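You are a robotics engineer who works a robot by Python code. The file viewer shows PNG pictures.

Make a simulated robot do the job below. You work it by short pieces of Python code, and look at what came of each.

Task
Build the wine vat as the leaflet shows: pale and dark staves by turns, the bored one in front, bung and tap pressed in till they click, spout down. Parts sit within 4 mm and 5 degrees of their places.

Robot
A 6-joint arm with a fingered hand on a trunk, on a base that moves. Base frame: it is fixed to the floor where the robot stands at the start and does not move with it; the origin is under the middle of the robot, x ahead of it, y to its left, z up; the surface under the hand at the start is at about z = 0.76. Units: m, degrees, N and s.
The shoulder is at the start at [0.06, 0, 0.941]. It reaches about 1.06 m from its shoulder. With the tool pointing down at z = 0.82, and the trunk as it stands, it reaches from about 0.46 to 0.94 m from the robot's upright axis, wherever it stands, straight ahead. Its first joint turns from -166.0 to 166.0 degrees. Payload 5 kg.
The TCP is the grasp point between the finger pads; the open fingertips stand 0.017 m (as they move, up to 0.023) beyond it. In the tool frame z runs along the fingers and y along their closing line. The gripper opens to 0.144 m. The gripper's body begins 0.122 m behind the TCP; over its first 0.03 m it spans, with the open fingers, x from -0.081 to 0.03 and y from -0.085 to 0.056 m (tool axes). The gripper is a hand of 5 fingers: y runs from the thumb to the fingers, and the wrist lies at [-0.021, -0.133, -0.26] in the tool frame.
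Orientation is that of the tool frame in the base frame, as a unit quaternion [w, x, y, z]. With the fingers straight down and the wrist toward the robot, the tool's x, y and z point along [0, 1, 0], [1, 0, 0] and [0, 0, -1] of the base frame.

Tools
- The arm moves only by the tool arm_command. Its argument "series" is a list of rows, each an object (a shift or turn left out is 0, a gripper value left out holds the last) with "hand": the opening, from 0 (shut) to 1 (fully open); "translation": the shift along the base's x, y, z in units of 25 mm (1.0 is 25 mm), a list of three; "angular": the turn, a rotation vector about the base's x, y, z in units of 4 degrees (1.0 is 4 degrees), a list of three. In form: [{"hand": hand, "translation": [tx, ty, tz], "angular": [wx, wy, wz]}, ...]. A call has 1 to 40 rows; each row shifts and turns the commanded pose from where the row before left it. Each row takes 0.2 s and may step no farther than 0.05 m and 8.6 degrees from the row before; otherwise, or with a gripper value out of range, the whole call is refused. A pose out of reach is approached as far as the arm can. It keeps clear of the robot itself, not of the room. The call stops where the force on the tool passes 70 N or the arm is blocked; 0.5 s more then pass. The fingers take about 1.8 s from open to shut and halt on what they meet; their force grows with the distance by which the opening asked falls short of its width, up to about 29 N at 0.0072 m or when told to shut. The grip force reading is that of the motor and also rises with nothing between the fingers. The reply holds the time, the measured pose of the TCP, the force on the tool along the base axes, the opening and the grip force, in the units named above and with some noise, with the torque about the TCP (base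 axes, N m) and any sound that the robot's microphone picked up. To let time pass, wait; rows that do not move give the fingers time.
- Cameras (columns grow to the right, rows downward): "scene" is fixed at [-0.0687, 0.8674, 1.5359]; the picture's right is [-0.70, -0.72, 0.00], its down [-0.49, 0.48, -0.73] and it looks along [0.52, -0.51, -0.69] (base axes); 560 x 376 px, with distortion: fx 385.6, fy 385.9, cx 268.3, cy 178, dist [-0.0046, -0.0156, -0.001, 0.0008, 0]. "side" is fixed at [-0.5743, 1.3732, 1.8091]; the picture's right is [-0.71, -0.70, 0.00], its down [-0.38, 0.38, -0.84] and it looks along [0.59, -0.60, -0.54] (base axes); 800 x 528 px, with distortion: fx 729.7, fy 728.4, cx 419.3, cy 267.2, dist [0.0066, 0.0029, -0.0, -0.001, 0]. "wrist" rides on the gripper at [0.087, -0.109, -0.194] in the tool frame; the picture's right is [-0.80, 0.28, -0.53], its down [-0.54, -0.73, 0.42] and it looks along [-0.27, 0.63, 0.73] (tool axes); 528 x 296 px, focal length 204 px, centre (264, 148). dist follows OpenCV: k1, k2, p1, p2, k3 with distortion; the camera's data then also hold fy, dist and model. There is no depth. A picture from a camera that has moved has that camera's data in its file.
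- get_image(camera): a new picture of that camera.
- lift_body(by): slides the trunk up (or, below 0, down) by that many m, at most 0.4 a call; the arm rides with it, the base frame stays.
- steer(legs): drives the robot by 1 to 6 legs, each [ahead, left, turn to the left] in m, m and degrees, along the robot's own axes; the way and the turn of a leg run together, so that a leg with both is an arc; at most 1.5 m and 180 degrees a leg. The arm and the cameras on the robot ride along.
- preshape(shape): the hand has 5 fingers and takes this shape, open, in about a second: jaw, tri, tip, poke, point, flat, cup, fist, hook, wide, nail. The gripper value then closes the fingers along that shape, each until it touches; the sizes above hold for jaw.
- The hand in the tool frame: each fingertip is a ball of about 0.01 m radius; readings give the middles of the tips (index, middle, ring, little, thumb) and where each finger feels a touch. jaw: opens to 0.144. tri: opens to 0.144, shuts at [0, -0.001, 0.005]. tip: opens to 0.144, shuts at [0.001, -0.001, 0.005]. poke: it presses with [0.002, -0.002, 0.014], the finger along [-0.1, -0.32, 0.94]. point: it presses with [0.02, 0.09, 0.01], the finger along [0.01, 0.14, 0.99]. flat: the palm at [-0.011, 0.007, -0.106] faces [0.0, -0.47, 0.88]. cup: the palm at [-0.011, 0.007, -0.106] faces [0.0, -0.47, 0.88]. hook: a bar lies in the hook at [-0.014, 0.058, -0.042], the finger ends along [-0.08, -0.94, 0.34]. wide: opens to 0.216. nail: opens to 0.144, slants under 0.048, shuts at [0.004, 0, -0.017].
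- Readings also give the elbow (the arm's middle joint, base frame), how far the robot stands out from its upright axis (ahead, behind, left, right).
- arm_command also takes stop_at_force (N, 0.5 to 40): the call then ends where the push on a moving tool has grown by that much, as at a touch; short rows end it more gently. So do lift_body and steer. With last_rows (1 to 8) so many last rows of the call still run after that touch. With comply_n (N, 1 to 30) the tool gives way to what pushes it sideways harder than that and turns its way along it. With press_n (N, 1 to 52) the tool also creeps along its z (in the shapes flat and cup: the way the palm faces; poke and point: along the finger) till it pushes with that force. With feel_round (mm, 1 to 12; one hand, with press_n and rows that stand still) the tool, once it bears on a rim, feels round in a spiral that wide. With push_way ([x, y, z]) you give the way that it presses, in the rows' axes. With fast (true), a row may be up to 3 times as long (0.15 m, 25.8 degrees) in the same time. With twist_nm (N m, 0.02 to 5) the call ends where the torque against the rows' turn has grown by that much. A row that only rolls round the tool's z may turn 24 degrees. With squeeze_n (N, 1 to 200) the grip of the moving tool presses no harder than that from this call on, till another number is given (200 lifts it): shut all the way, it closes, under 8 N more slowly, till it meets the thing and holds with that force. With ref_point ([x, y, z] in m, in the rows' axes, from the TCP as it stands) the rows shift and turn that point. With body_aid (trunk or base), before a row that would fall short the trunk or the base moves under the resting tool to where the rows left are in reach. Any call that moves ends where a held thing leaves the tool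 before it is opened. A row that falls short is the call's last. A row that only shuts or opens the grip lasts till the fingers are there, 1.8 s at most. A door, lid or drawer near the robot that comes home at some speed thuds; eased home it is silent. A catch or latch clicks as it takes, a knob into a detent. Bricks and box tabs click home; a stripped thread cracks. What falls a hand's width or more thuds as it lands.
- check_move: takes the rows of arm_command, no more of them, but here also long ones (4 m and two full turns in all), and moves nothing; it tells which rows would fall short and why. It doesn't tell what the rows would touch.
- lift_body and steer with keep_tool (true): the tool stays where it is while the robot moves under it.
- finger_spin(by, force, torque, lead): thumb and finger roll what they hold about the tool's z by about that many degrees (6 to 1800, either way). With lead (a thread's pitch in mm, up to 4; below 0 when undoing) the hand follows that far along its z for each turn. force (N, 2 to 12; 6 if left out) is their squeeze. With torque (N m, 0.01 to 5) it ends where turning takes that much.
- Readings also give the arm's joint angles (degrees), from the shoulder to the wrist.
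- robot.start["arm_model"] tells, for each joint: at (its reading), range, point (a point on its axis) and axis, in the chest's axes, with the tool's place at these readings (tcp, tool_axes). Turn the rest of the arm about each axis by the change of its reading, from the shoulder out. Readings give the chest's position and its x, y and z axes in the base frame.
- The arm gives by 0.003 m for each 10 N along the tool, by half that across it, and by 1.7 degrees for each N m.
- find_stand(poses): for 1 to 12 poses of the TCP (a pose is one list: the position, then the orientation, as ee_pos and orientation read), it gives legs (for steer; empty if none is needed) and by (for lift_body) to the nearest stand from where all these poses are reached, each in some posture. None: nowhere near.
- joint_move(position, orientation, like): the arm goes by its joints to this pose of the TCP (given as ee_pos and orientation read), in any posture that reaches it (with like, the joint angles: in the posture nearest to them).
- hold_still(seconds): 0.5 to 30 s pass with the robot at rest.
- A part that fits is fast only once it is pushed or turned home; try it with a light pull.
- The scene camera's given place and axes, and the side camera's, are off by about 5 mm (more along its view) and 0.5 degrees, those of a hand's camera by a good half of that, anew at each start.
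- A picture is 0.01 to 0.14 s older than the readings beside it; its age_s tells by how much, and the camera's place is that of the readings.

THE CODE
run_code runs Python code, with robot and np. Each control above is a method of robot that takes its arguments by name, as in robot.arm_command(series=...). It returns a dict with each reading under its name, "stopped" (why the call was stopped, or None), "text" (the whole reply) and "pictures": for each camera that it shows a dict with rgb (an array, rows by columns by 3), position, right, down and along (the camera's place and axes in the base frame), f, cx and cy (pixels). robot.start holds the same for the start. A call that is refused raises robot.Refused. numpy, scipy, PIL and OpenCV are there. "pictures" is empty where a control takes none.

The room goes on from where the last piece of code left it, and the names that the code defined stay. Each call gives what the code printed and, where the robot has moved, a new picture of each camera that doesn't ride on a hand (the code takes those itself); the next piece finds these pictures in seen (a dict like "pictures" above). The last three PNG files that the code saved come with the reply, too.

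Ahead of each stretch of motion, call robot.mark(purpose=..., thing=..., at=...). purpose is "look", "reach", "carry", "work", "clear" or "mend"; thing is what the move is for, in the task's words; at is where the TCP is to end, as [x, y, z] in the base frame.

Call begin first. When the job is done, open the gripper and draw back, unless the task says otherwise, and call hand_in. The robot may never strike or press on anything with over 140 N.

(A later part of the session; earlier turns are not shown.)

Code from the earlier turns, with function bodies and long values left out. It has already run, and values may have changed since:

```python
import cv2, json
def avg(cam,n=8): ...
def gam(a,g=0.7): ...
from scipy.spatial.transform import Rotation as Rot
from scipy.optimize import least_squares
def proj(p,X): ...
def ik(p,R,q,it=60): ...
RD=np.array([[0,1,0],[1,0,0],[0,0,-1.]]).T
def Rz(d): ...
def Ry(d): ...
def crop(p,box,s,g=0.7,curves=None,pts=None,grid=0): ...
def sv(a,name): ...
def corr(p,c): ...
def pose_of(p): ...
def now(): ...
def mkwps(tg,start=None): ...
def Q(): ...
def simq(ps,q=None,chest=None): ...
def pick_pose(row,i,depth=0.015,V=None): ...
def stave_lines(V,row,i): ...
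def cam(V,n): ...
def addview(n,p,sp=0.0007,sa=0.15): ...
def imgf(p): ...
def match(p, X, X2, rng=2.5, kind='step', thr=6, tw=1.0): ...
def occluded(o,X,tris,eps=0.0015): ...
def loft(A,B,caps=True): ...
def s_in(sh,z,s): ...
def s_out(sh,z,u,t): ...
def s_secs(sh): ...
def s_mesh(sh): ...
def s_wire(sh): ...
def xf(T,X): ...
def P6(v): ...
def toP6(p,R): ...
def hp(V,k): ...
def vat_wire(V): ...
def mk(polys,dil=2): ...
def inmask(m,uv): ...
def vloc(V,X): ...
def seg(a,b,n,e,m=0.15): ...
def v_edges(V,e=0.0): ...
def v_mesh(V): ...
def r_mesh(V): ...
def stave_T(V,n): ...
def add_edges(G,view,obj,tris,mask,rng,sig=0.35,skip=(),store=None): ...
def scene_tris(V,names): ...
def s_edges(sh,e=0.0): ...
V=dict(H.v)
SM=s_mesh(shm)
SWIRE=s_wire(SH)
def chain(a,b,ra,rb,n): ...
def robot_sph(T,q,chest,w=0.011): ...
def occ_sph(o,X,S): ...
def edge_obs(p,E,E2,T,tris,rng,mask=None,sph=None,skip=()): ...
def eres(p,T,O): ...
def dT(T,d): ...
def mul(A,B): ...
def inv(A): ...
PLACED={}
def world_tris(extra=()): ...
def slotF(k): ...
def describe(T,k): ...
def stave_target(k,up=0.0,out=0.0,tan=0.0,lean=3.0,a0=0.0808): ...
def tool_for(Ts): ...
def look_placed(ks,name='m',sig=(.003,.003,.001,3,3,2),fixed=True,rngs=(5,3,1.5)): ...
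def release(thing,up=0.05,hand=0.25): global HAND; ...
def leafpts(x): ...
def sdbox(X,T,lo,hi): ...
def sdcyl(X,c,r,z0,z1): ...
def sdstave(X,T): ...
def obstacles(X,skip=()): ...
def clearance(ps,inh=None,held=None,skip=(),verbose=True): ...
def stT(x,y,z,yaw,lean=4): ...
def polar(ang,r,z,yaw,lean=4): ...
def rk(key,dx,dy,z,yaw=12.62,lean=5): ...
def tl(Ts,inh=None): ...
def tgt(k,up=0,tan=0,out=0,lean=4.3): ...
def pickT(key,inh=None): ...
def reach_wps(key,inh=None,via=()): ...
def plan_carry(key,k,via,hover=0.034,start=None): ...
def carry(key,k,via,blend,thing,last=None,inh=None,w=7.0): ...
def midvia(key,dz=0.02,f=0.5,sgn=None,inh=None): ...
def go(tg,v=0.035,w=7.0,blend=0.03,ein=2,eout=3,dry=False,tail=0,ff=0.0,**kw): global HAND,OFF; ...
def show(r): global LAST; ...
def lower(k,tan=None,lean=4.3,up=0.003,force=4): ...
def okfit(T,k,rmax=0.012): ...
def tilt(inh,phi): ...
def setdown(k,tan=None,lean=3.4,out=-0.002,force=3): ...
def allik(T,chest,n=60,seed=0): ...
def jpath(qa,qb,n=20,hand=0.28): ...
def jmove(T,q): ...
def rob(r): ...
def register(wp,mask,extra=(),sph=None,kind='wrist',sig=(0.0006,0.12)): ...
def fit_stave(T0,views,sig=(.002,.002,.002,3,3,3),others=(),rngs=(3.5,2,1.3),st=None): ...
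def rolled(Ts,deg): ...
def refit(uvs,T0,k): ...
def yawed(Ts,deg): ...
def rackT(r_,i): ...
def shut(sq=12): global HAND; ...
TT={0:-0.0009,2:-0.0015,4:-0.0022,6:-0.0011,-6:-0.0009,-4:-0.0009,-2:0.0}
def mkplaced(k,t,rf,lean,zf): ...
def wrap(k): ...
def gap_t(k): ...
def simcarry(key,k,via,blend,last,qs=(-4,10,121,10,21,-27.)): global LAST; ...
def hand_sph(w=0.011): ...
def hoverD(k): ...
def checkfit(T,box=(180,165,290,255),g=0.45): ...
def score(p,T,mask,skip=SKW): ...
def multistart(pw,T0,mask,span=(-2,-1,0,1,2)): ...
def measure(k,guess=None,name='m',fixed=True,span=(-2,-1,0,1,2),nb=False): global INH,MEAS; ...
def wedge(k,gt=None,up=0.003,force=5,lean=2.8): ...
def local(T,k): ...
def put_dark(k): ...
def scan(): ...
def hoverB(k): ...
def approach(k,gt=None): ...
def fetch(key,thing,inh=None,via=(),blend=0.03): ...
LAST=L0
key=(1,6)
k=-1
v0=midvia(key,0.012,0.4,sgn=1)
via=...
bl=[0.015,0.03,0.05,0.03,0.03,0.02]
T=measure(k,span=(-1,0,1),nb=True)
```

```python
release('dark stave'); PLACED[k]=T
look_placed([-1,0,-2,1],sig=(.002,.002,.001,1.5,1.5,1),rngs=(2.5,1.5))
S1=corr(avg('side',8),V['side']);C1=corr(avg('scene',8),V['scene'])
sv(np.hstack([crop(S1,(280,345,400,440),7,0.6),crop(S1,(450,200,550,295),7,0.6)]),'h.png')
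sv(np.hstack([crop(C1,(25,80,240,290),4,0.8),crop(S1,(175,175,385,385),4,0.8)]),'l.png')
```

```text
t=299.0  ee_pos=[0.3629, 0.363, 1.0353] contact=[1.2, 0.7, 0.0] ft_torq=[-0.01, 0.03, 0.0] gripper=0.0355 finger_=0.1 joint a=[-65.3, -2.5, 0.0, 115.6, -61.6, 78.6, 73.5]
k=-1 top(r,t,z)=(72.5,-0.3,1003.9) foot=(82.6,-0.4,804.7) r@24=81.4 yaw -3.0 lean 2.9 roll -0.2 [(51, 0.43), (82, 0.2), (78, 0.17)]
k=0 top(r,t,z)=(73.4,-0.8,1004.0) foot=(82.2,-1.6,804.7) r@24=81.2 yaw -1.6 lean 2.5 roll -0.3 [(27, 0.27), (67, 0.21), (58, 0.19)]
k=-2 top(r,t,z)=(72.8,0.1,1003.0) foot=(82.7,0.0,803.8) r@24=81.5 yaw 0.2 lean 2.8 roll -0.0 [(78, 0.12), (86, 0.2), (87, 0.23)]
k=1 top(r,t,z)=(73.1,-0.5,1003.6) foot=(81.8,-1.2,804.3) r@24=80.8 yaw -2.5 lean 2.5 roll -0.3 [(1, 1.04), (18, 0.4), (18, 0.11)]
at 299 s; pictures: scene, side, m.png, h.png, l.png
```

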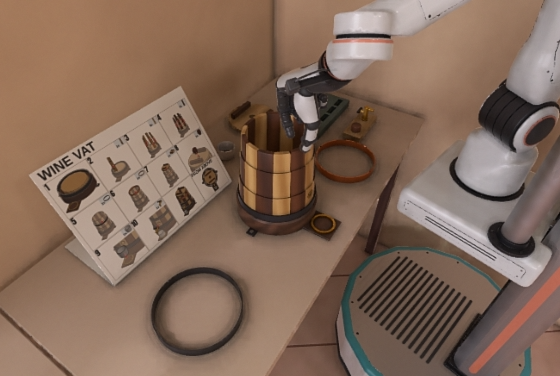

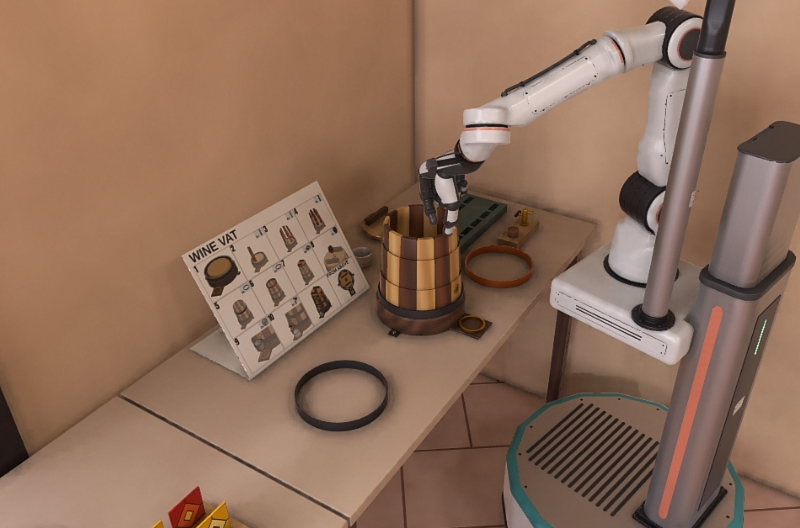

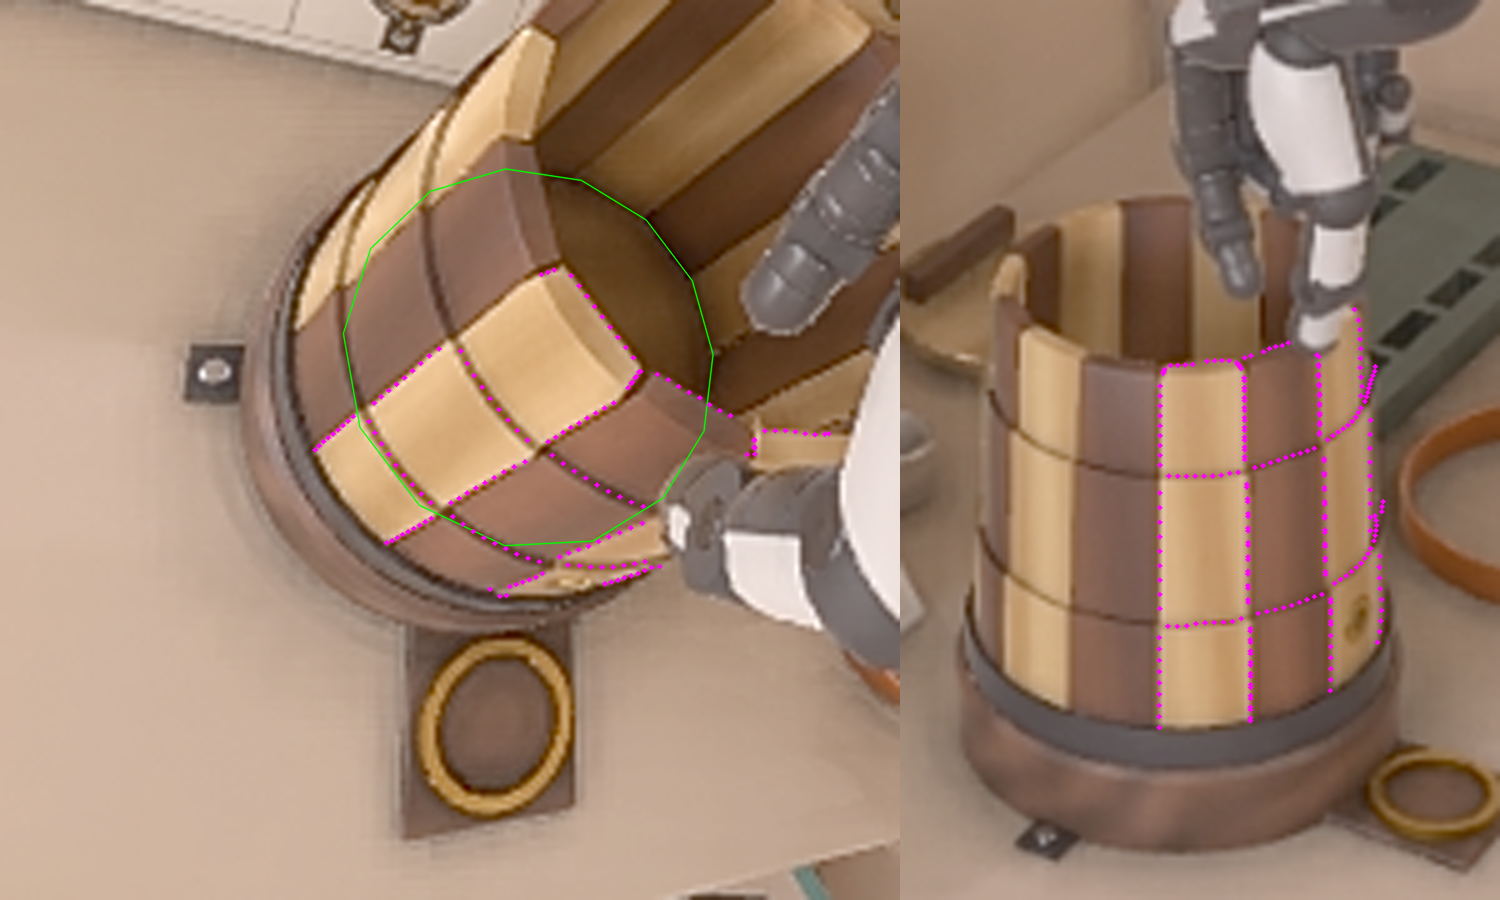

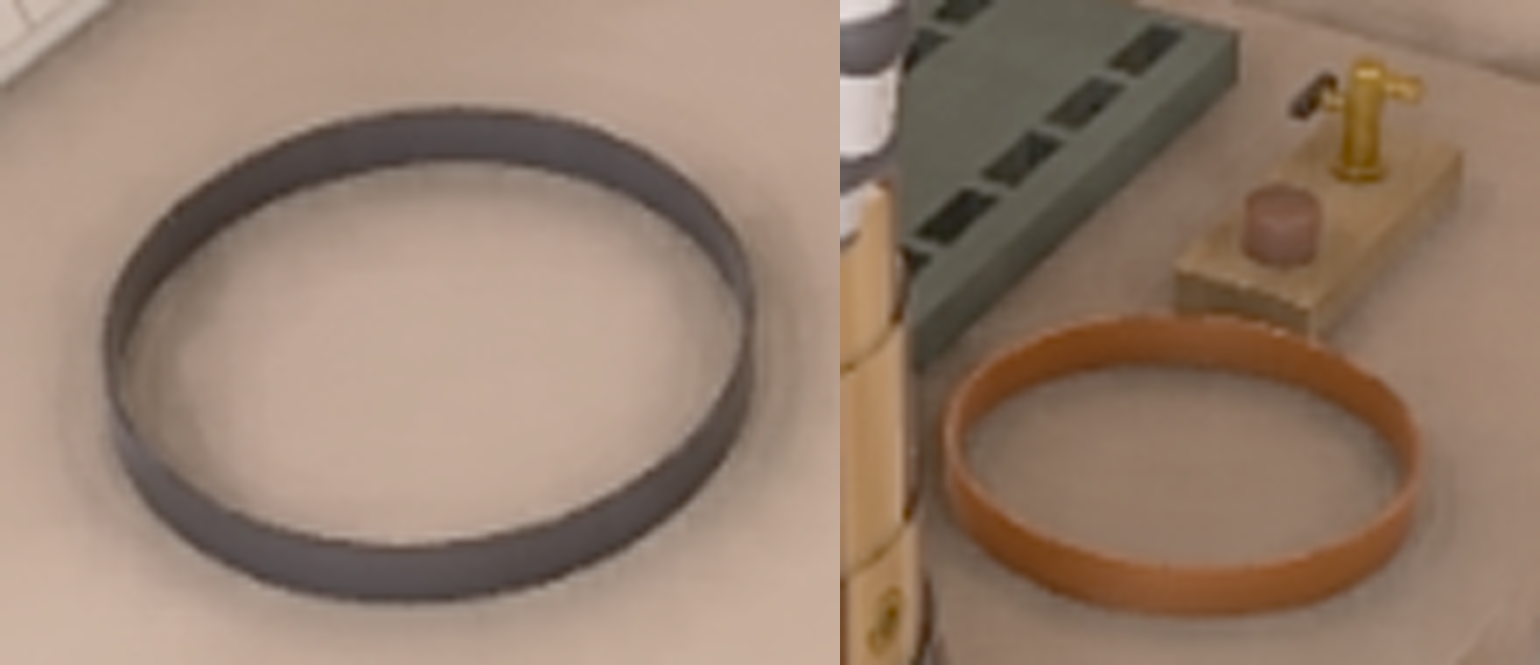

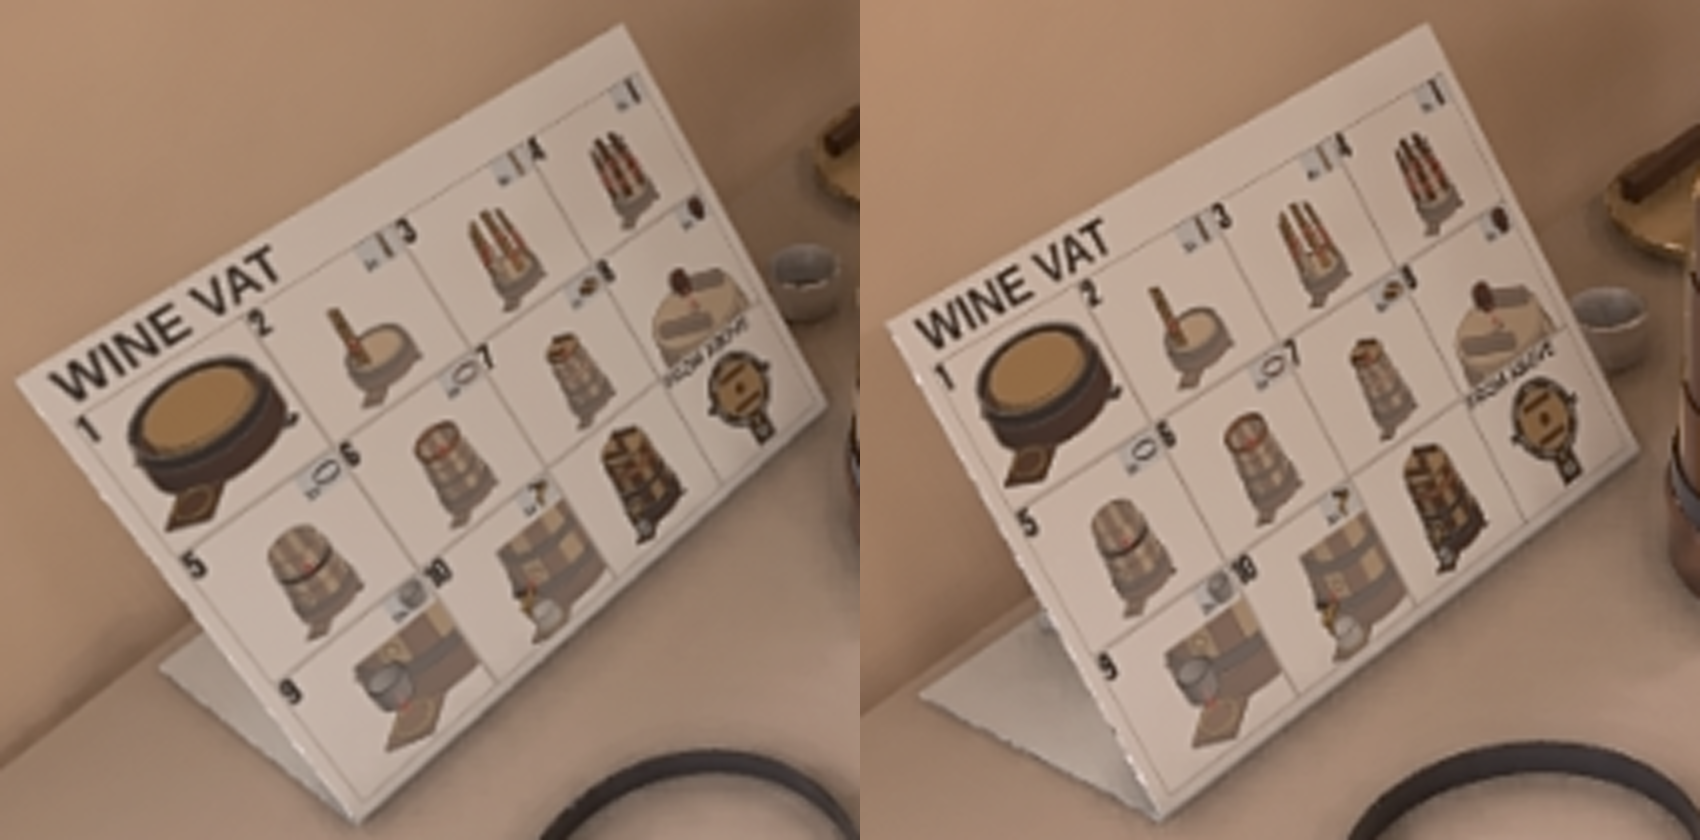

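```python
def hoop_pts(P,which,n=120):
    # P: x,y,zbottom,rx,ry,Rout,Rin,H
    a=np.linspace(0,2*np.pi,n,endpoint=False)
    r=P[5] if which[1]=='o' else P[6]; h=P[7] if which[0]=='t' else 0
    R=Rot.from_rotvec([P[3],P[4],0]).as_matrix()
    f=lambda a:(np.stack([r*np.cos(a),r*np.sin(a),np.full(len(a),h)],1))@R.T+P[:3]
    return f(a),f(a+0.02),a
def hoop_obs(p,P,rng,ok=None,thr=5):
    # outline only: near side bottom-outer and top-inner; far side top-outer and bottom-inner
    az=np.arctan2(p['position'][1]-P[1],p['position'][0]-P[0]);O=[]
    for w,near in (('bo',1),('ti',1),('to',0),('bi',0)):
        X,X2,a=hoop_pts(P,w); d=p['position'][:2]-X[:,:2]; d/=np.linalg.norm(d,axis=1)[:,None]
        c=d[:,0]*np.cos(a)+d[:,1]*np.sin(a)
        m=(c>0.08) if near else (c<-0.08)
        if w[1]=='i': m&=np.abs(c)>0.25
        uv,n,g,b=match(p,X,X2,rng,'step',thr); m&=g
        if ok is not None: m&=ok(X,uv,w)
        O+=[(w,np.where(m)[0],uv[m],n[m])]
    return O
def hoop_fit(P0,views,sig,rngs=(3,2,1.3),name=None,oks=None):
    P=np.array(P0,float);sig=np.array(sig)
    for rng in rngs:
        OO=[hoop_obs(p,P,rng,None if oks is None else oks[i]) for i,p in enumerate(views)]
        def f(P,raw=False):
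            o=[np.concatenate([((proj(p,hoop_pts(P,w)[0][ix])-uv)*n).sum(1) for w,ix,uv,n in O if len(ix)]+[np.zeros(0)]) for p,O in zip(views,OO)]
            return o if raw else np.concatenate([rob(x/0.4) for x in o]+[(P-P0)/sig])
        P=least_squares(f,P,x_scale=np.maximum(sig,1e-5)).x
    print(np.round(P[:3],4),np.round(np.degrees(P[3:5]),2),np.round(P[5:]*1e3,1),[(len(x),round(float(np.sqrt(np.mean(x**2))),2)) for x in f(P,True) if len(x)])
    if name:
        ims=[]
        for p,O in zip(views,OO):
            uv=np.vstack([proj(p,hoop_pts(P,w)[0]) for w in ('bo','to')]);H_,W_=p['rgb'].shape[:2]
            b=(max(0,int(uv[:,0].min())-8),max(0,int(uv[:,1].min())-8),min(W_,int(uv[:,0].max())+8),min(H_,int(uv[:,1].max())+8))
            s=min(600/(b[3]-b[1]),750/(b[2]-b[0]));a=crop(p,b,s,0.6,None,np.vstack([o[2] for o in O]));ims.append(np.pad(a,((0,605-a.shape[0]),(0,0),(0,0))))
        sv(np.hstack(ims),name)
    return P
HB=hoop_fit([0.334,0.688,0.7594,0,0,0.0954,0.0925,0.021],[S1,C1],[.01,.01,1e-5,1e-5,1e-5,.005,.005,.005],name='hb.png')
okO=lambda X,uv,w: X[:,1]<0.15
HO=hoop_fit([0.415,0.076,0.7594,0,0,0.089,0.086,0.021],[S1,C1],[.01,.01,1e-5,1e-5,1e-5,.005,.005,.005],name='ho.png',oks=[okO,okO])
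for c in SWIRE: print(np.round(c[[0,len(c)//4,len(c)//2,-1]]*1e3,1).tolist())
print(SM if 'SM' in globals() else '')
```

```text
[0.3327 0.6879 0.7594] [-0. -0.] [96.3 93.  20.4] [(216, 0.14), (210, 0.25)]
[0.4126 0.078  0.7594] [ 0. -0.] [86.6 88.9 24.8] [(164, 0.37), (161, 0.43)]
[[-9.3, -18.3, 0.0], [-11.1, 0.0, 0.0], [-9.3, 18.9, -49.3], [-9.3, -18.3, 0.0]]
[[-12.2, -19.6, -49.3], [-14.1, 0.0, -49.3], [-12.2, 20.5, -124.0], [-12.2, -19.6, -49.3]]
[[-15.0, -21.2, -124.0], [-17.2, 0.0, -124.0], [-15.0, 22.1, -199.6], [-15.0, -21.2, -124.0]]
[[-9.3, 18.3, 0.0], [0.0, 16.2, 0.0], [-0.0, 18.6, -199.6], [-15.0, 22.1, -199.6]]
[[-9.3, -18.3, 0.0], [0.0, -16.2, 0.0], [-0.0, -18.6, -199.6], [-15.0, -22.1, -199.6]]
[[0.0, 16.2, 0.0], [0.0, 16.2, 0.0], [0.0, -16.2, 0.0], [0.0, -16.2, 0.0]]
[[-0.0, 18.6, -199.6], [-0.0, 18.6, -199.6], [-0.0, -18.6, -199.6], [-0.0, -18.6, -199.6]]
[[[ 0.      0.0162  0.    ]
  [ 0.     -0.0162  0.    ]
  [-0.     -0.0168 -0.0493]]

 [[ 0.      0.0162  0.    ]
  [-0.     -0.0168 -0.0493]
  [-0.      0.0168 -0.0493]]

 [[ 0.     -0.0162  0.    ]
  [-0.0093 -0.0183  0.    ]
  [-0.0093 -0.019  -0.0493]]

 [[ 0.     -0.0162  0.    ]
  [-0.0093 -0.019  -0.0493]
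  [-0.     -0.0168 -0.0493]]

 [[-0.0093 -0.0183  0.    ]
  [-0.0107 -0.0092  0.    ]
  [-0.0108 -0.0095 -0.0493]]

 [[-0.0093 -0.0183  0.    ]
  [-0.0108 -0.0095 -0.0493]
  [-0.0093 -0.019  -0.0493]]

 [[-0.0107 -0.0092  0.    ]
  [-0.0111  0.      0.    ]
  [-0.0113  0.     -0.0493]]

 [[-0.0107 -0.0092  0.    ]
  [-0.0113  0.     -0.0493]
  [-0.0108 -0.0095 -0.0493]]

 [[-0.0111  0.      0.    ]
  [-0.0107  0.0092  0.    ]
  [-0.0108  0.0095 -0.0493]]

 [[-0.0111  0.      0.    ]
  [-0.0108  0.0095 -0.0493]
  [-0.0113  0.     -0.0493]]

 [[-0.0107  0.0092  0.    ]
  [-0.0093  0.0183  0.    ]
  [-0.0093  0.019  -0.0493]]

 [[-0.0107  0.0092  0.    ]
  [-0.0093  0.019  -0.0493]
  [-0.0108  0.0095 -0.0493]]

 [[-0.0093  0.0183  0.    ]
  [ 0.      0.0162  0.    ]
  [-0.      0.0168 -0.0493]]

 [[-0.0093  0.0183  0.    ]
  [-0.      0.0168 -0.0493]
  [-0.0093  0.019  -0.0493]]

 [[ 0.      0.0162  0.    ]
  [ 0.     -0.0162  0.    ]
  [-0.0093 -0.0183  0.    ]]

 [[-0.      0.0168 -0.0493]
  [-0.     -0.0168 -0.0493]
  [-0.0093 -0.019  -0.0493]]

 [[ 0.      0.0162  0.    ]
  [-0.0093 -0.0183  0.    ]
  [-0.0107 -0.0092  0.    ]]

 [[-0.      0.0168 -0.0493]
  [-0.0093 -0.019  -0.0493]
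  [-0.0108 -0.0095 -0.0493]]

 [[ 0.      0.0162  0.    ]
  [-0.0107 -0.0092  0.    ]
  [-0.0111  0.      0.    ]]

 [[-0.      0.0168 -0.0493]
  [-0.0108 -0.0095 -0.0493]
  [-0.0113  0.     -0.0493]]

 [[ 0.      0.0162  0.    ]
  [-0.0111  0.      0.    ]
  [-0.0107  0.0092  0.    ]]

 [[-0.      0.0168 -0.0493]
  [-0.0113  0.     -0.0493]
  [-0.0108  0.0095 -0.0493]]

 [[ 0.      0.0162  0.    ]
  [-0.0107  0.0092  0.    ]
  [-0.0093  0.0183  0.    ]]

 [[-0.      0.0168 -0.0493]
  [-0.0108  0.0095 -0.0493]
  [-0.0093  0.019  -0.0493]]

 [[-0.      0.0168 -0.0493]
  [-0.     -0.0168 -0.0493]
  [-0.     -0.0177 -0.124 ]]

 [[-0.      0.0168 -0.0493]
  [-0.     -0.0177 -0.124 ]
  [-0.      0.0177 -0.124 ]]

 [[-0.     -0.0168 -0.0493]
  [-0.0122 -0.0196 -0.0493]
  [-0.0122 -0.0206 -0.124 ]]

 [[-0.     -0.0168 -0.0493]
  [-0.0122 -0.0206 -0.124 ]
  [-0.     -0.0177 -0.124 ]]

 [[-0.0122 -0.0196 -0.0493]
  [-0.0137 -0.0098 -0.0493]
  [-0.0138 -0.0103 -0.124 ]]

 [[-0.0122 -0.0196 -0.0493]
  [-0.0138 -0.0103 -0.124 ]
  [-0.0122 -0.0206 -0.124 ]]

 [[-0.0137 -0.0098 -0.0493]
  [-0.0141  0.     -0.0493]
  [-0.0144  0.     -0.124 ]]

 [[-0.0137 -0.0098 -0.0493]
  [-0.0144  0.     -0.124 ]
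  [-0.0138 -0.0103 -0.124 ]]

 [[-0.0141  0.     -0.0493]
  [-0.0137  0.0098 -0.0493]
  [-0.0138  0.0103 -0.124 ]]

 [[-0.0141  0.     -0.0493]
  [-0.0138  0.0103 -0.124 ]
  [-0.0144  0.     -0.124 ]]

 [[-0.0137  0.0098 -0.0493]
  [-0.0122  0.0196 -0.0493]
  [-0.0122  0.0206 -0.124 ]]

 [[-0.0137  0.0098 -0.0493]
  [-0.0122  0.0206 -0.124 ]
  [-0.0138  0.0103 -0.124 ]]

 [[-0.0122  0.0196 -0.0493]
  [-0.      0.0168 -0.0493]
  [-0.      0.0177 -0.124 ]]

 [[-0.0122  0.0196 -0.0493]
  [-0.      0.0177 -0.124 ]
  [-0.0122  0.0206 -0.124 ]]

 [[-0.      0.0168 -0.0493]
  [-0.     -0.0168 -0.0493]
  [-0.0122 -0.0196 -0.0493]]

 [[-0.      0.0177 -0.124 ]
  [-0.     -0.0177 -0.124 ]
  [-0.0122 -0.0206 -0.124 ]]

 [[-0.      0.0168 -0.0493]
  [-0.0122 -0.0196 -0.0493]
  [-0.0137 -0.0098 -0.0493]]

 [[-0.      0.0177 -0.124 ]
  [-0.0122 -0.0206 -0.124 ]
  [-0.0138 -0.0103 -0.124 ]]

 [[-0.      0.0168 -0.0493]
  [-0.0137 -0.0098 -0.0493]
  [-0.0141  0.     -0.0493]]

 [[-0.      0.0177 -0.124 ]
  [-0.0138 -0.0103 -0.124 ]
  [-0.0144  0.     -0.124 ]]

 [[-0.      0.0168 -0.0493]
  [-0.0141  0.     -0.0493]
  [-0.0137  0.0098 -0.0493]]

 [[-0.      0.0177 -0.124 ]
  [-0.0144  0.     -0.124 ]
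  [-0.0138  0.0103 -0.124 ]]

 [[-0.      0.0168 -0.0493]
  [-0.0137  0.0098 -0.0493]
  [-0.0122  0.0196 -0.0493]]

 [[-0.      0.0177 -0.124 ]
  [-0.0138  0.0103 -0.124 ]
  [-0.0122  0.0206 -0.124 ]]

 [[-0.      0.0177 -0.124 ]
  [-0.     -0.0177 -0.124 ]
  [-0.     -0.0186 -0.192 ]]

 [[-0.      0.0177 -0.124 ]
  [-0.     -0.0186 -0.192 ]
  [-0.      0.0186 -0.192 ]]

 [[-0.     -0.0177 -0.124 ]
  [-0.015  -0.0212 -0.124 ]
  [-0.015  -0.0221 -0.192 ]]

 [[-0.     -0.0177 -0.124 ]
  [-0.015  -0.0221 -0.192 ]
  [-0.     -0.0186 -0.192 ]]

 [[-0.015  -0.0212 -0.124 ]
  [-0.0167 -0.0106 -0.124 ]
  [-0.0168 -0.011  -0.192 ]]

 [[-0.015  -0.0212 -0.124 ]
  [-0.0168 -0.011  -0.192 ]
  [-0.015  -0.0221 -0.192 ]]

 [[-0.0167 -0.0106 -0.124 ]
  [-0.0172  0.     -0.124 ]
  [-0.0174  0.     -0.192 ]]

 [[-0.0167 -0.0106 -0.124 ]
  [-0.0174  0.     -0.192 ]
  [-0.0168 -0.011  -0.192 ]]

 [[-0.0172  0.     -0.124 ]
  [-0.0167  0.0106 -0.124 ]
  [-0.0168  0.011  -0.192 ]]

 [[-0.0172  0.     -0.124 ]
  [-0.0168  0.011  -0.192 ]
  [-0.0174  0.     -0.192 ]]

 [[-0.0167  0.0106 -0.124 ]
  [-0.015   0.0212 -0.124 ]
  [-0.015   0.0221 -0.192 ]]

 [[-0.0167  0.0106 -0.124 ]
  [-0.015   0.0221 -0.192 ]
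  [-0.0168  0.011  -0.192 ]]

 [[-0.015   0.0212 -0.124 ]
  [-0.      0.0177 -0.124 ]
  [-0.      0.0186 -0.192 ]]

 [[-0.015   0.0212 -0.124 ]
  [-0.      0.0186 -0.192 ]
  [-0.015   0.0221 -0.192 ]]

 [[-0.      0.0177 -0.124 ]
  [-0.     -0.0177 -0.124 ]
  [-0.015  -0.0212 -0.124 ]]

 [[-0.      0.0186 -0.192 ]
  [-0.     -0.0186 -0.192 ]
  [-0.015  -0.0221 -0.192 ]]

 [[-0.      0.0177 -0.124 ]
  [-0.015  -0.0212 -0.124 ]
  [-0.0167 -0.0106 -0.124 ]]

 [[-0.      0.0186 -0.192 ]
  [-0.015  -0.0221 -0.192 ]
  [-0.0168 -0.011  -0.192 ]]

 [[-0.      0.0177 -0.124 ]
  [-0.0167 -0.0106 -0.124 ]
  [-0.0172  0.     -0.124 ]]

 [[-0.      0.0186 -0.192 ]
  [-0.0168 -0.011  -0.192 ]
  [-0.0174  0.     -0.192 ]]

 [[-0.      0.0177 -0.124 ]
  [-0.0172  0.     -0.124 ]
  [-0.0167  0.0106 -0.124 ]]

 [[-0.      0.0186 -0.192 ]
  [-0.0174  0.     -0.192 ]
  [-0.0168  0.011  -0.192 ]]

 [[-0.      0.0177 -0.124 ]
  [-0.0167  0.0106 -0.124 ]
  [-0.015   0.0212 -0.124 ]]

 [[-0.      0.0186 -0.192 ]
  [-0.0168  0.011  -0.192 ]
  [-0.015   0.0221 -0.192 ]]]
at 299 s; pictures: hb.png, ho.png
```

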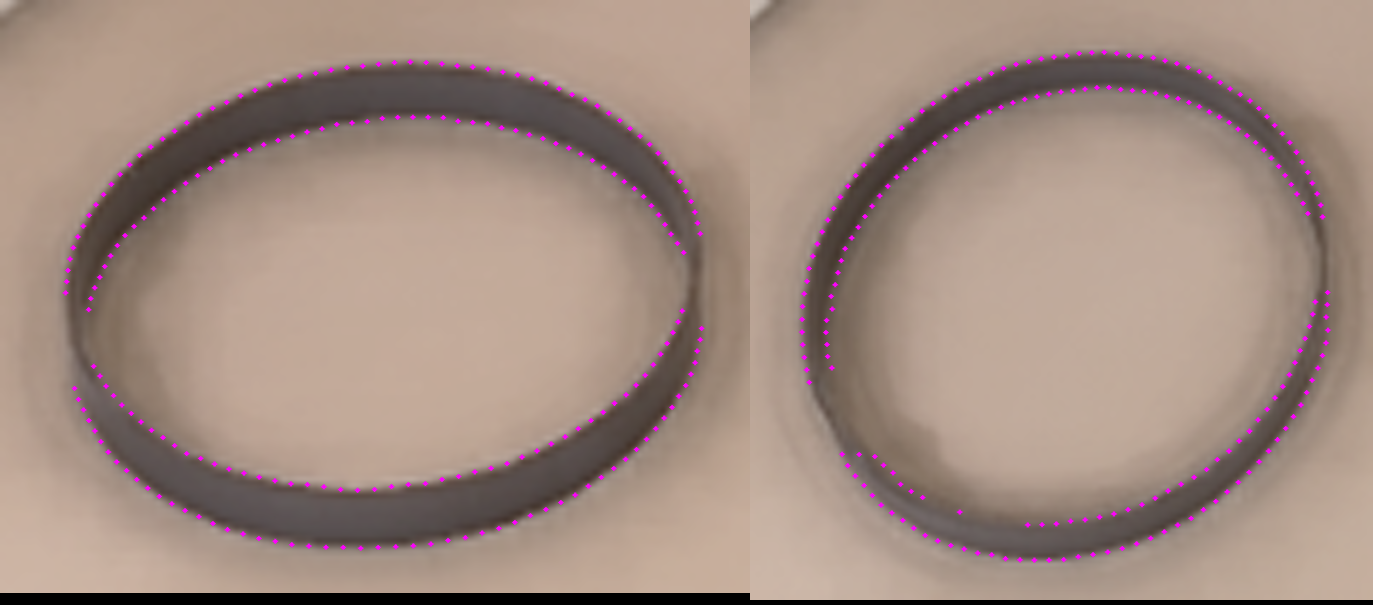

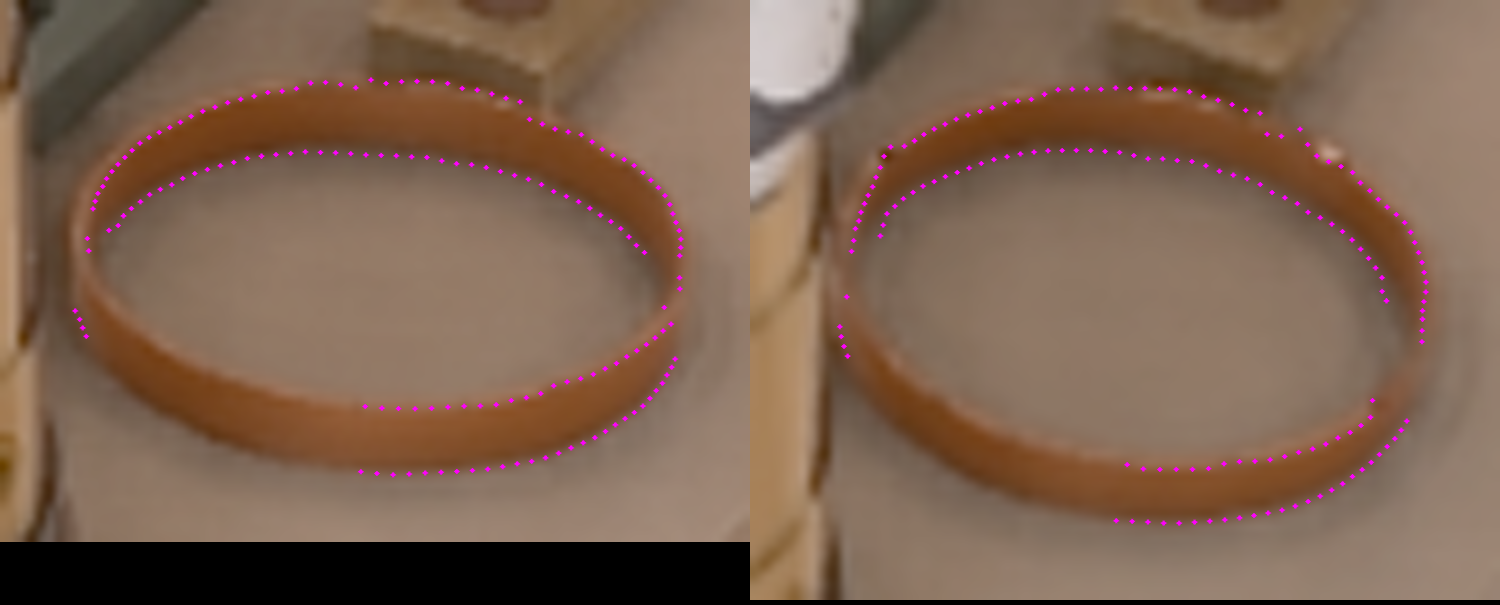

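```python
robot.mark(purpose='reach',thing='black hoop',at=[0.333,0.688,0.765])
r=robot.preshape(shape='wide');show(r);HAND=1.0;print(r['fingertips'])
S2=corr(avg('side',6),V['side']);C2=corr(avg('scene',6),V['scene']);wp=avg('wrist',3)
Tt=pose_of(wp);ft=xf(Tt,np.array(r['fingertips']))
sv(np.hstack([crop(S2,(360,110,540,270),4.5,0.7,None,proj(S2,ft)),crop(C2,(215,10,395,170),4.5,0.7,None,proj(C2,ft))]),'h.png')
sv(crop(wp,(0,0,528,296),2.5,0.7,None,proj(wp,ft)),'w.png')
```

```text
t=299.9  ee_pos=[0.3631, 0.3626, 1.0349] contact=[-0.3, 0.5, 0.4] ft_torq=[-0.03, -0.03, 0.01] gripper=0.2055 finger_=0.0 joint a=[-65.3, -2.6, 0.0, 115.8, -61.6, 78.5, 73.6]
[[0.0059, 0.1155, -0.0233], [-0.0156, 0.1142, -0.0229], [-0.0402, 0.1122, -0.0262], [-0.0682, 0.1042, -0.046], [-0.001, -0.1165, -0.0198]]
at 300 s; pictures: scene, side, h.png, w.png
```

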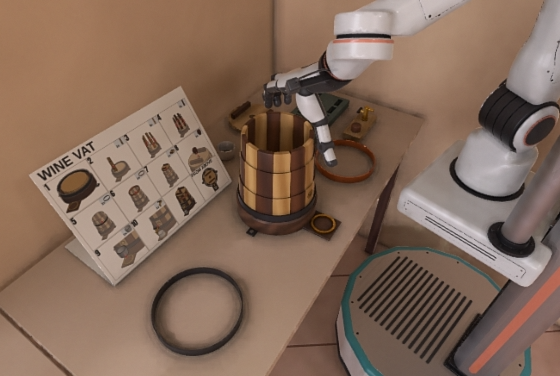

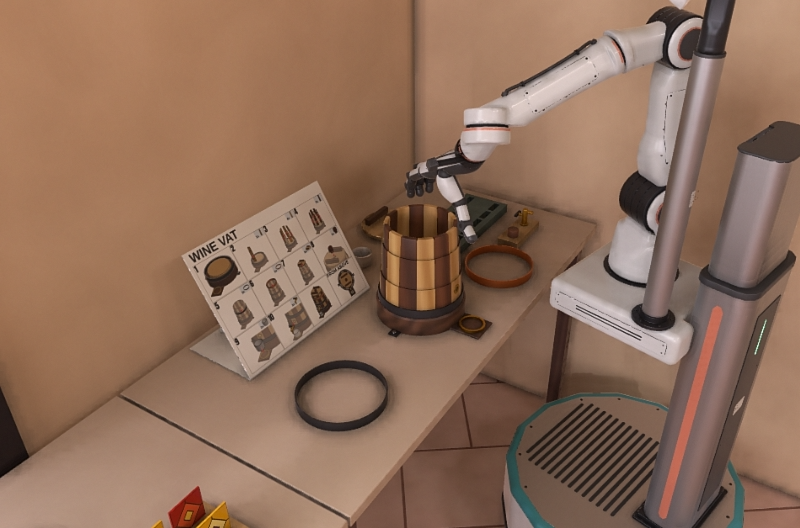

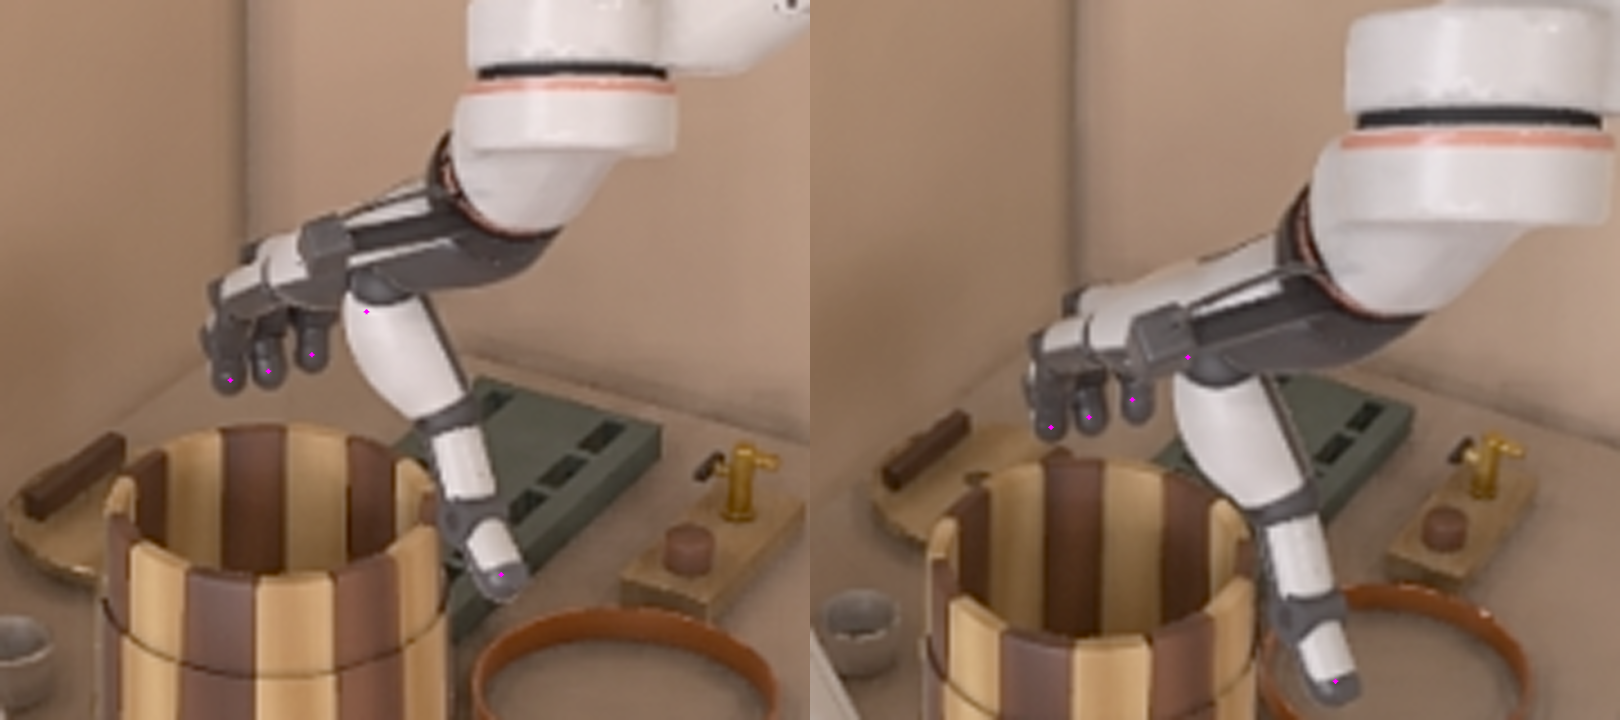

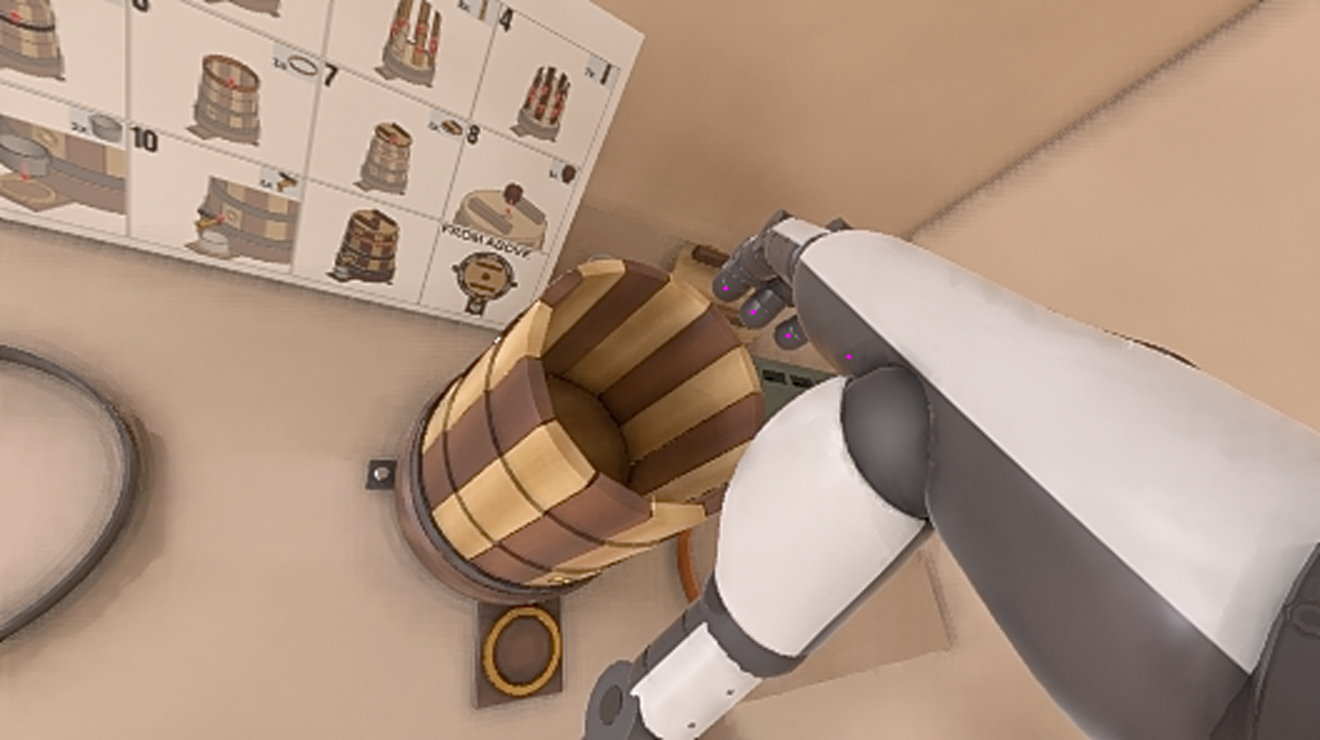

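```python
def rect(p,O,ex,ey,xr,yr,s=3000,g=0.7,grid=0.02):
    xs=np.arange(xr[0],xr[1],1/s);ys=np.arange(yr[0],yr[1],1/s);XX,YY=np.meshgrid(xs,ys)
    X=np.array(O)+XX.reshape(-1,1)*np.array(ex)+YY.reshape(-1,1)*np.array(ey);uv=proj(p,X).astype(np.float32)
    a=cv2.remap(gam(p['rgb'],g),uv[:,0].reshape(XX.shape),uv[:,1].reshape(XX.shape),cv2.INTER_CUBIC);a=np.ascontiguousarray(a)
    if grid:
        for gx in np.arange(np.ceil(xr[0]/grid-1e-9),xr[1]/grid)*grid:
            for gy in np.arange(np.ceil(yr[0]/grid-1e-9),yr[1]/grid)*grid:
                cv2.circle(a,(int((gx-xr[0])*s),int((gy-yr[0])*s)),1,(0,255,255),-1)
            cv2.putText(a,'%d'%round(gx*1e3),(int((gx-xr[0])*s)-10,12),0,0.4,(0,255,255),1)
        for gy in np.arange(np.ceil(yr[0]/grid-1e-9),yr[1]/grid)*grid: cv2.putText(a,'%d'%round(gy*1e3),(2,int((gy-yr[0])*s)+4),0,0.4,(0,255,255),1)
    return a
sv(np.vstack([np.hstack([rect(S2,Tt[0],Tt[1][:,1],Tt[1][:,2],(-.15,.15),(-.17,.02),2700),rect(C2,Tt[0],Tt[1][:,1],Tt[1][:,2],(-.15,.15),(-.17,.02),2700)]),np.hstack([rect(wp,Tt[0],Tt[1][:,1],Tt[1][:,2],(-.15,.15),(-.17,.02),2700)]*2)]),'h.png')
print(Tt[1].T@(S2['position']-Tt[0]),Tt[1].T@(C2['position']-Tt[0]))
```

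```text
[ 0.7318 -1.1809 -0.7651] [ 0.3678 -0.5521 -0.4952]
at 300 s; pictures: h.png
```

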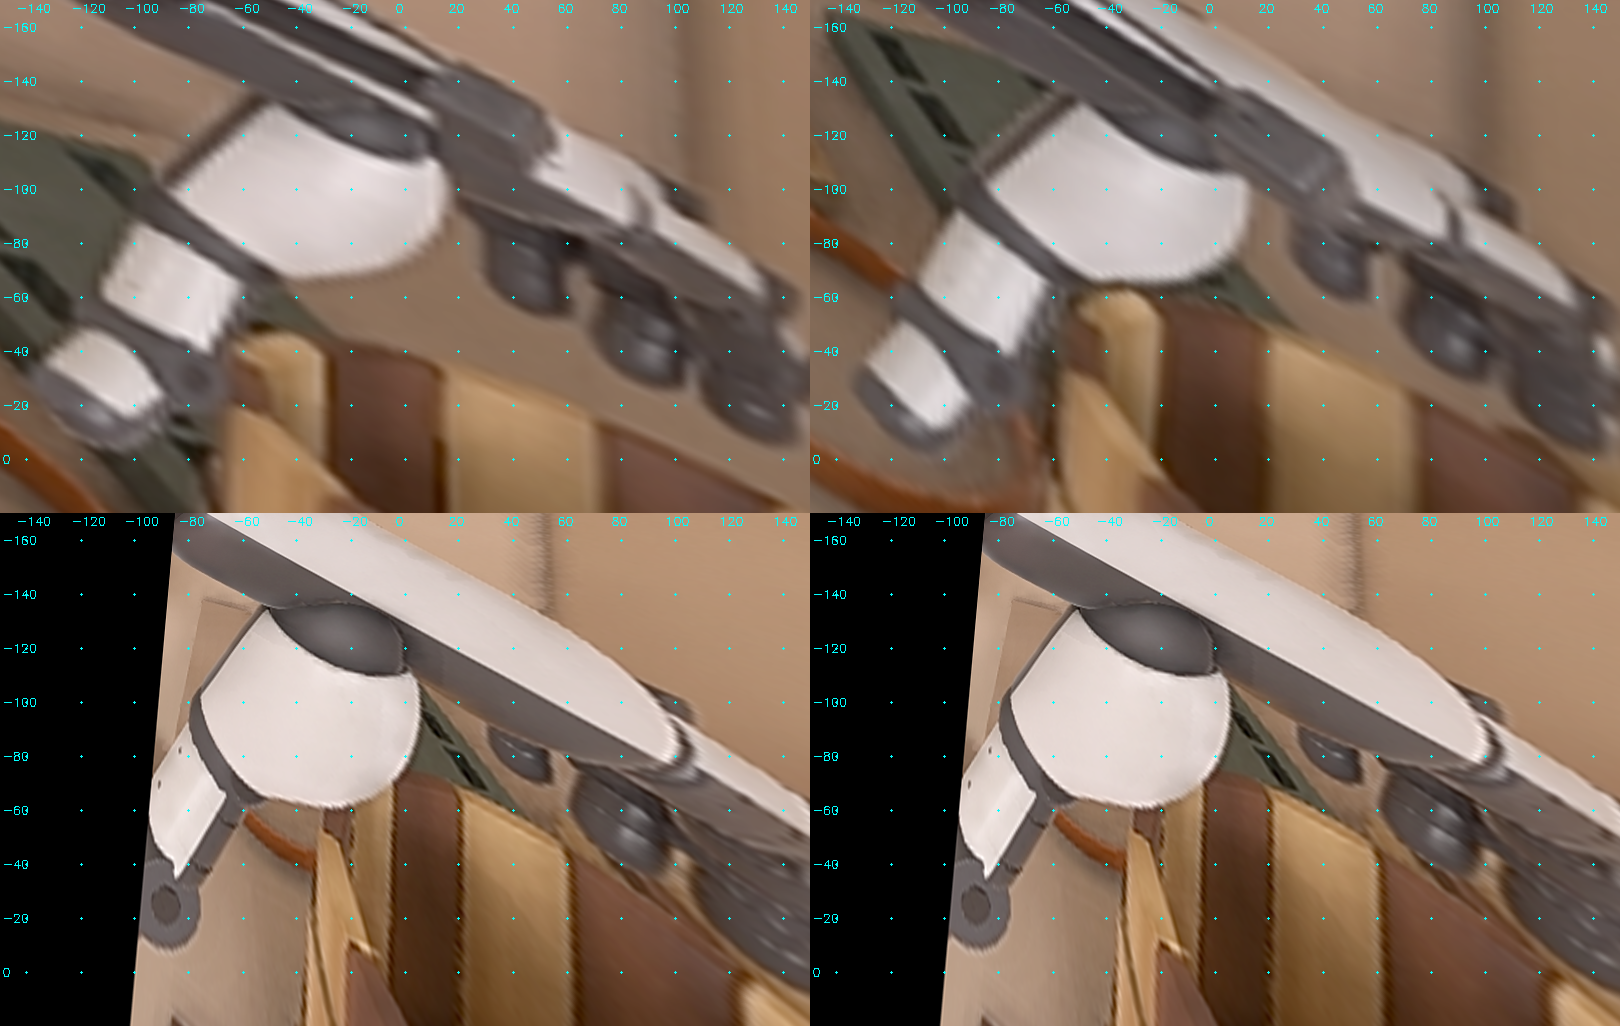

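```python
chest=np.array(LAST['chest position']);VCx=np.array(V['vat'][:2])
def hoopT(c,z,yaw,rm,tilt=-5):
    R=Rz(yaw)@Ry(tilt)@RD; pc=np.array([c[0],c[1],z])-Rz(yaw)@[rm,0,0]
    return pc-R@[0,-0.001,0.005],R
for yaw in (-30,-13,0,13,30,60):
    s=''
    for c,z,rm in ((HB[:2],0.772,0.0947),(VCx,1.02,0.0947),(VCx,1.07,0.0947),(HO[:2],0.772,0.088)):
        Tt=hoopT(c,z,yaw,rm);q,e,sv_=ik(Tt[0]-chest,Tt[1],Q(),200);s+=' %s%s'%(np.round(q).astype(int).tolist(),'!' if e>1e-3 else '')
    print(yaw,s)
for yaw in (-100,-80,-60,-45):
    Tt=hoopT(HO[:2],0.772,yaw,0.088);q,e,sv_=ik(Tt[0]-chest,Tt[1],Q(),200);print(yaw,np.round(q),e)
```

```text
-30  [-87, 79, 26, -73, 114, 84]! [-72, 8, 107, -70, 94, 87] [-72, 6, 103, -72, 101, 80] [-54, 8, 158, -94, 49, 147]
-13  [-88, 66, 51, -70, 92, 89] [-71, -3, 120, -69, 79, 83] [-71, -6, 116, -69, 85, 75] [-45, 1, 169, -122, 44, 155]
0  [-88, 55, 71, -69, 74, 95] [-68, -12, 129, -66, 66, 76] [-68, -15, 124, -65, 72, 67] [-27, -3, 174, -158, 40, 163]
13  [-87, 47, 86, -73, 58, 99] [-63, -20, 136, -60, 52, 64] [-63, -23, 130, -57, 59, 55] [-1, -3, 174, -205, 39, 173]
30  [-83, 40, 101, -83, 39, 104] [-50, -27, 141, -36, 33, 31] [-50, -29, 135, -33, 42, 22] [23, 2, 167, -53, -42, 25]
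60  [-70, 33, 113, -141, 12, 143] [-24, -21, 137, 31, 42, -75] [-24, -24, 131, 23, 50, -70] [30, 14, 148, -95, -53, 40]
-100 [-41.  34. 112. -51.  84. 133.] 2.423076292877757e-07
-80 [-47.  27. 125. -57.  74. 134.] 1.6253303336821237e-07
-60 [-52.  20. 138. -67.  63. 137.] 1.1099263907394879e-07
-45 [-55.  14. 148. -78.  56. 141.] 2.6148576810033756e-07
at 300 s; pictures: none, as the robot has not moved
```

```python
G=hoopT(HB[:2],0.7725,10,0.0947)
robot.mark(purpose='reach',thing='black hoop',at=[float(x) for x in G[0]])
r=robot.preshape(shape='tri');show(r);HAND=1.0;print(r['fingertips'])
p,R=now()
wps=[(np.array([0.30,0.53,1.03]),Rz(0)@Ry(-3)@RD,0.6),(G[0]+[0,-0.02,0.12],G[1],0.3),(G[0]+[0,0,0.035],G[1],0.25)]
ps=go(wps,blend=0.06,dry=True);clearance(ps)
```

```text
t=300.9  ee_pos=[0.3627, 0.3629, 1.0349] contact=[0.6, -0.1, 0.5] ft_torq=[-0.01, 0.01, 0.01] gripper=0.1361 finger_=0.1 joint a=[-65.3, -2.4, 0.0, 115.6, -61.6, 78.7, 73.5]
[[0.0117, 0.0818, 0.0052], [-0.0127, 0.084, 0.0045], [-0.0359, -0.0089, -0.0745], [-0.052, -0.0116, -0.0798], [0.0012, -0.0831, 0.0022]]
n=16 err=0.0000 minsv=0.093 margin=31 maxstep=4 end=[-87.  46.  84. -71.  64.  94.]
p4:63 p-3:58 p-3:35 p-3:16 p-3:28 p-3:62 p-2:92 p-2:105 p-2:119 p-2:136 p-2:158 table:139 table:112 table:81 table:57 table:41 table:33
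at 301 s; pictures: scene, side
```

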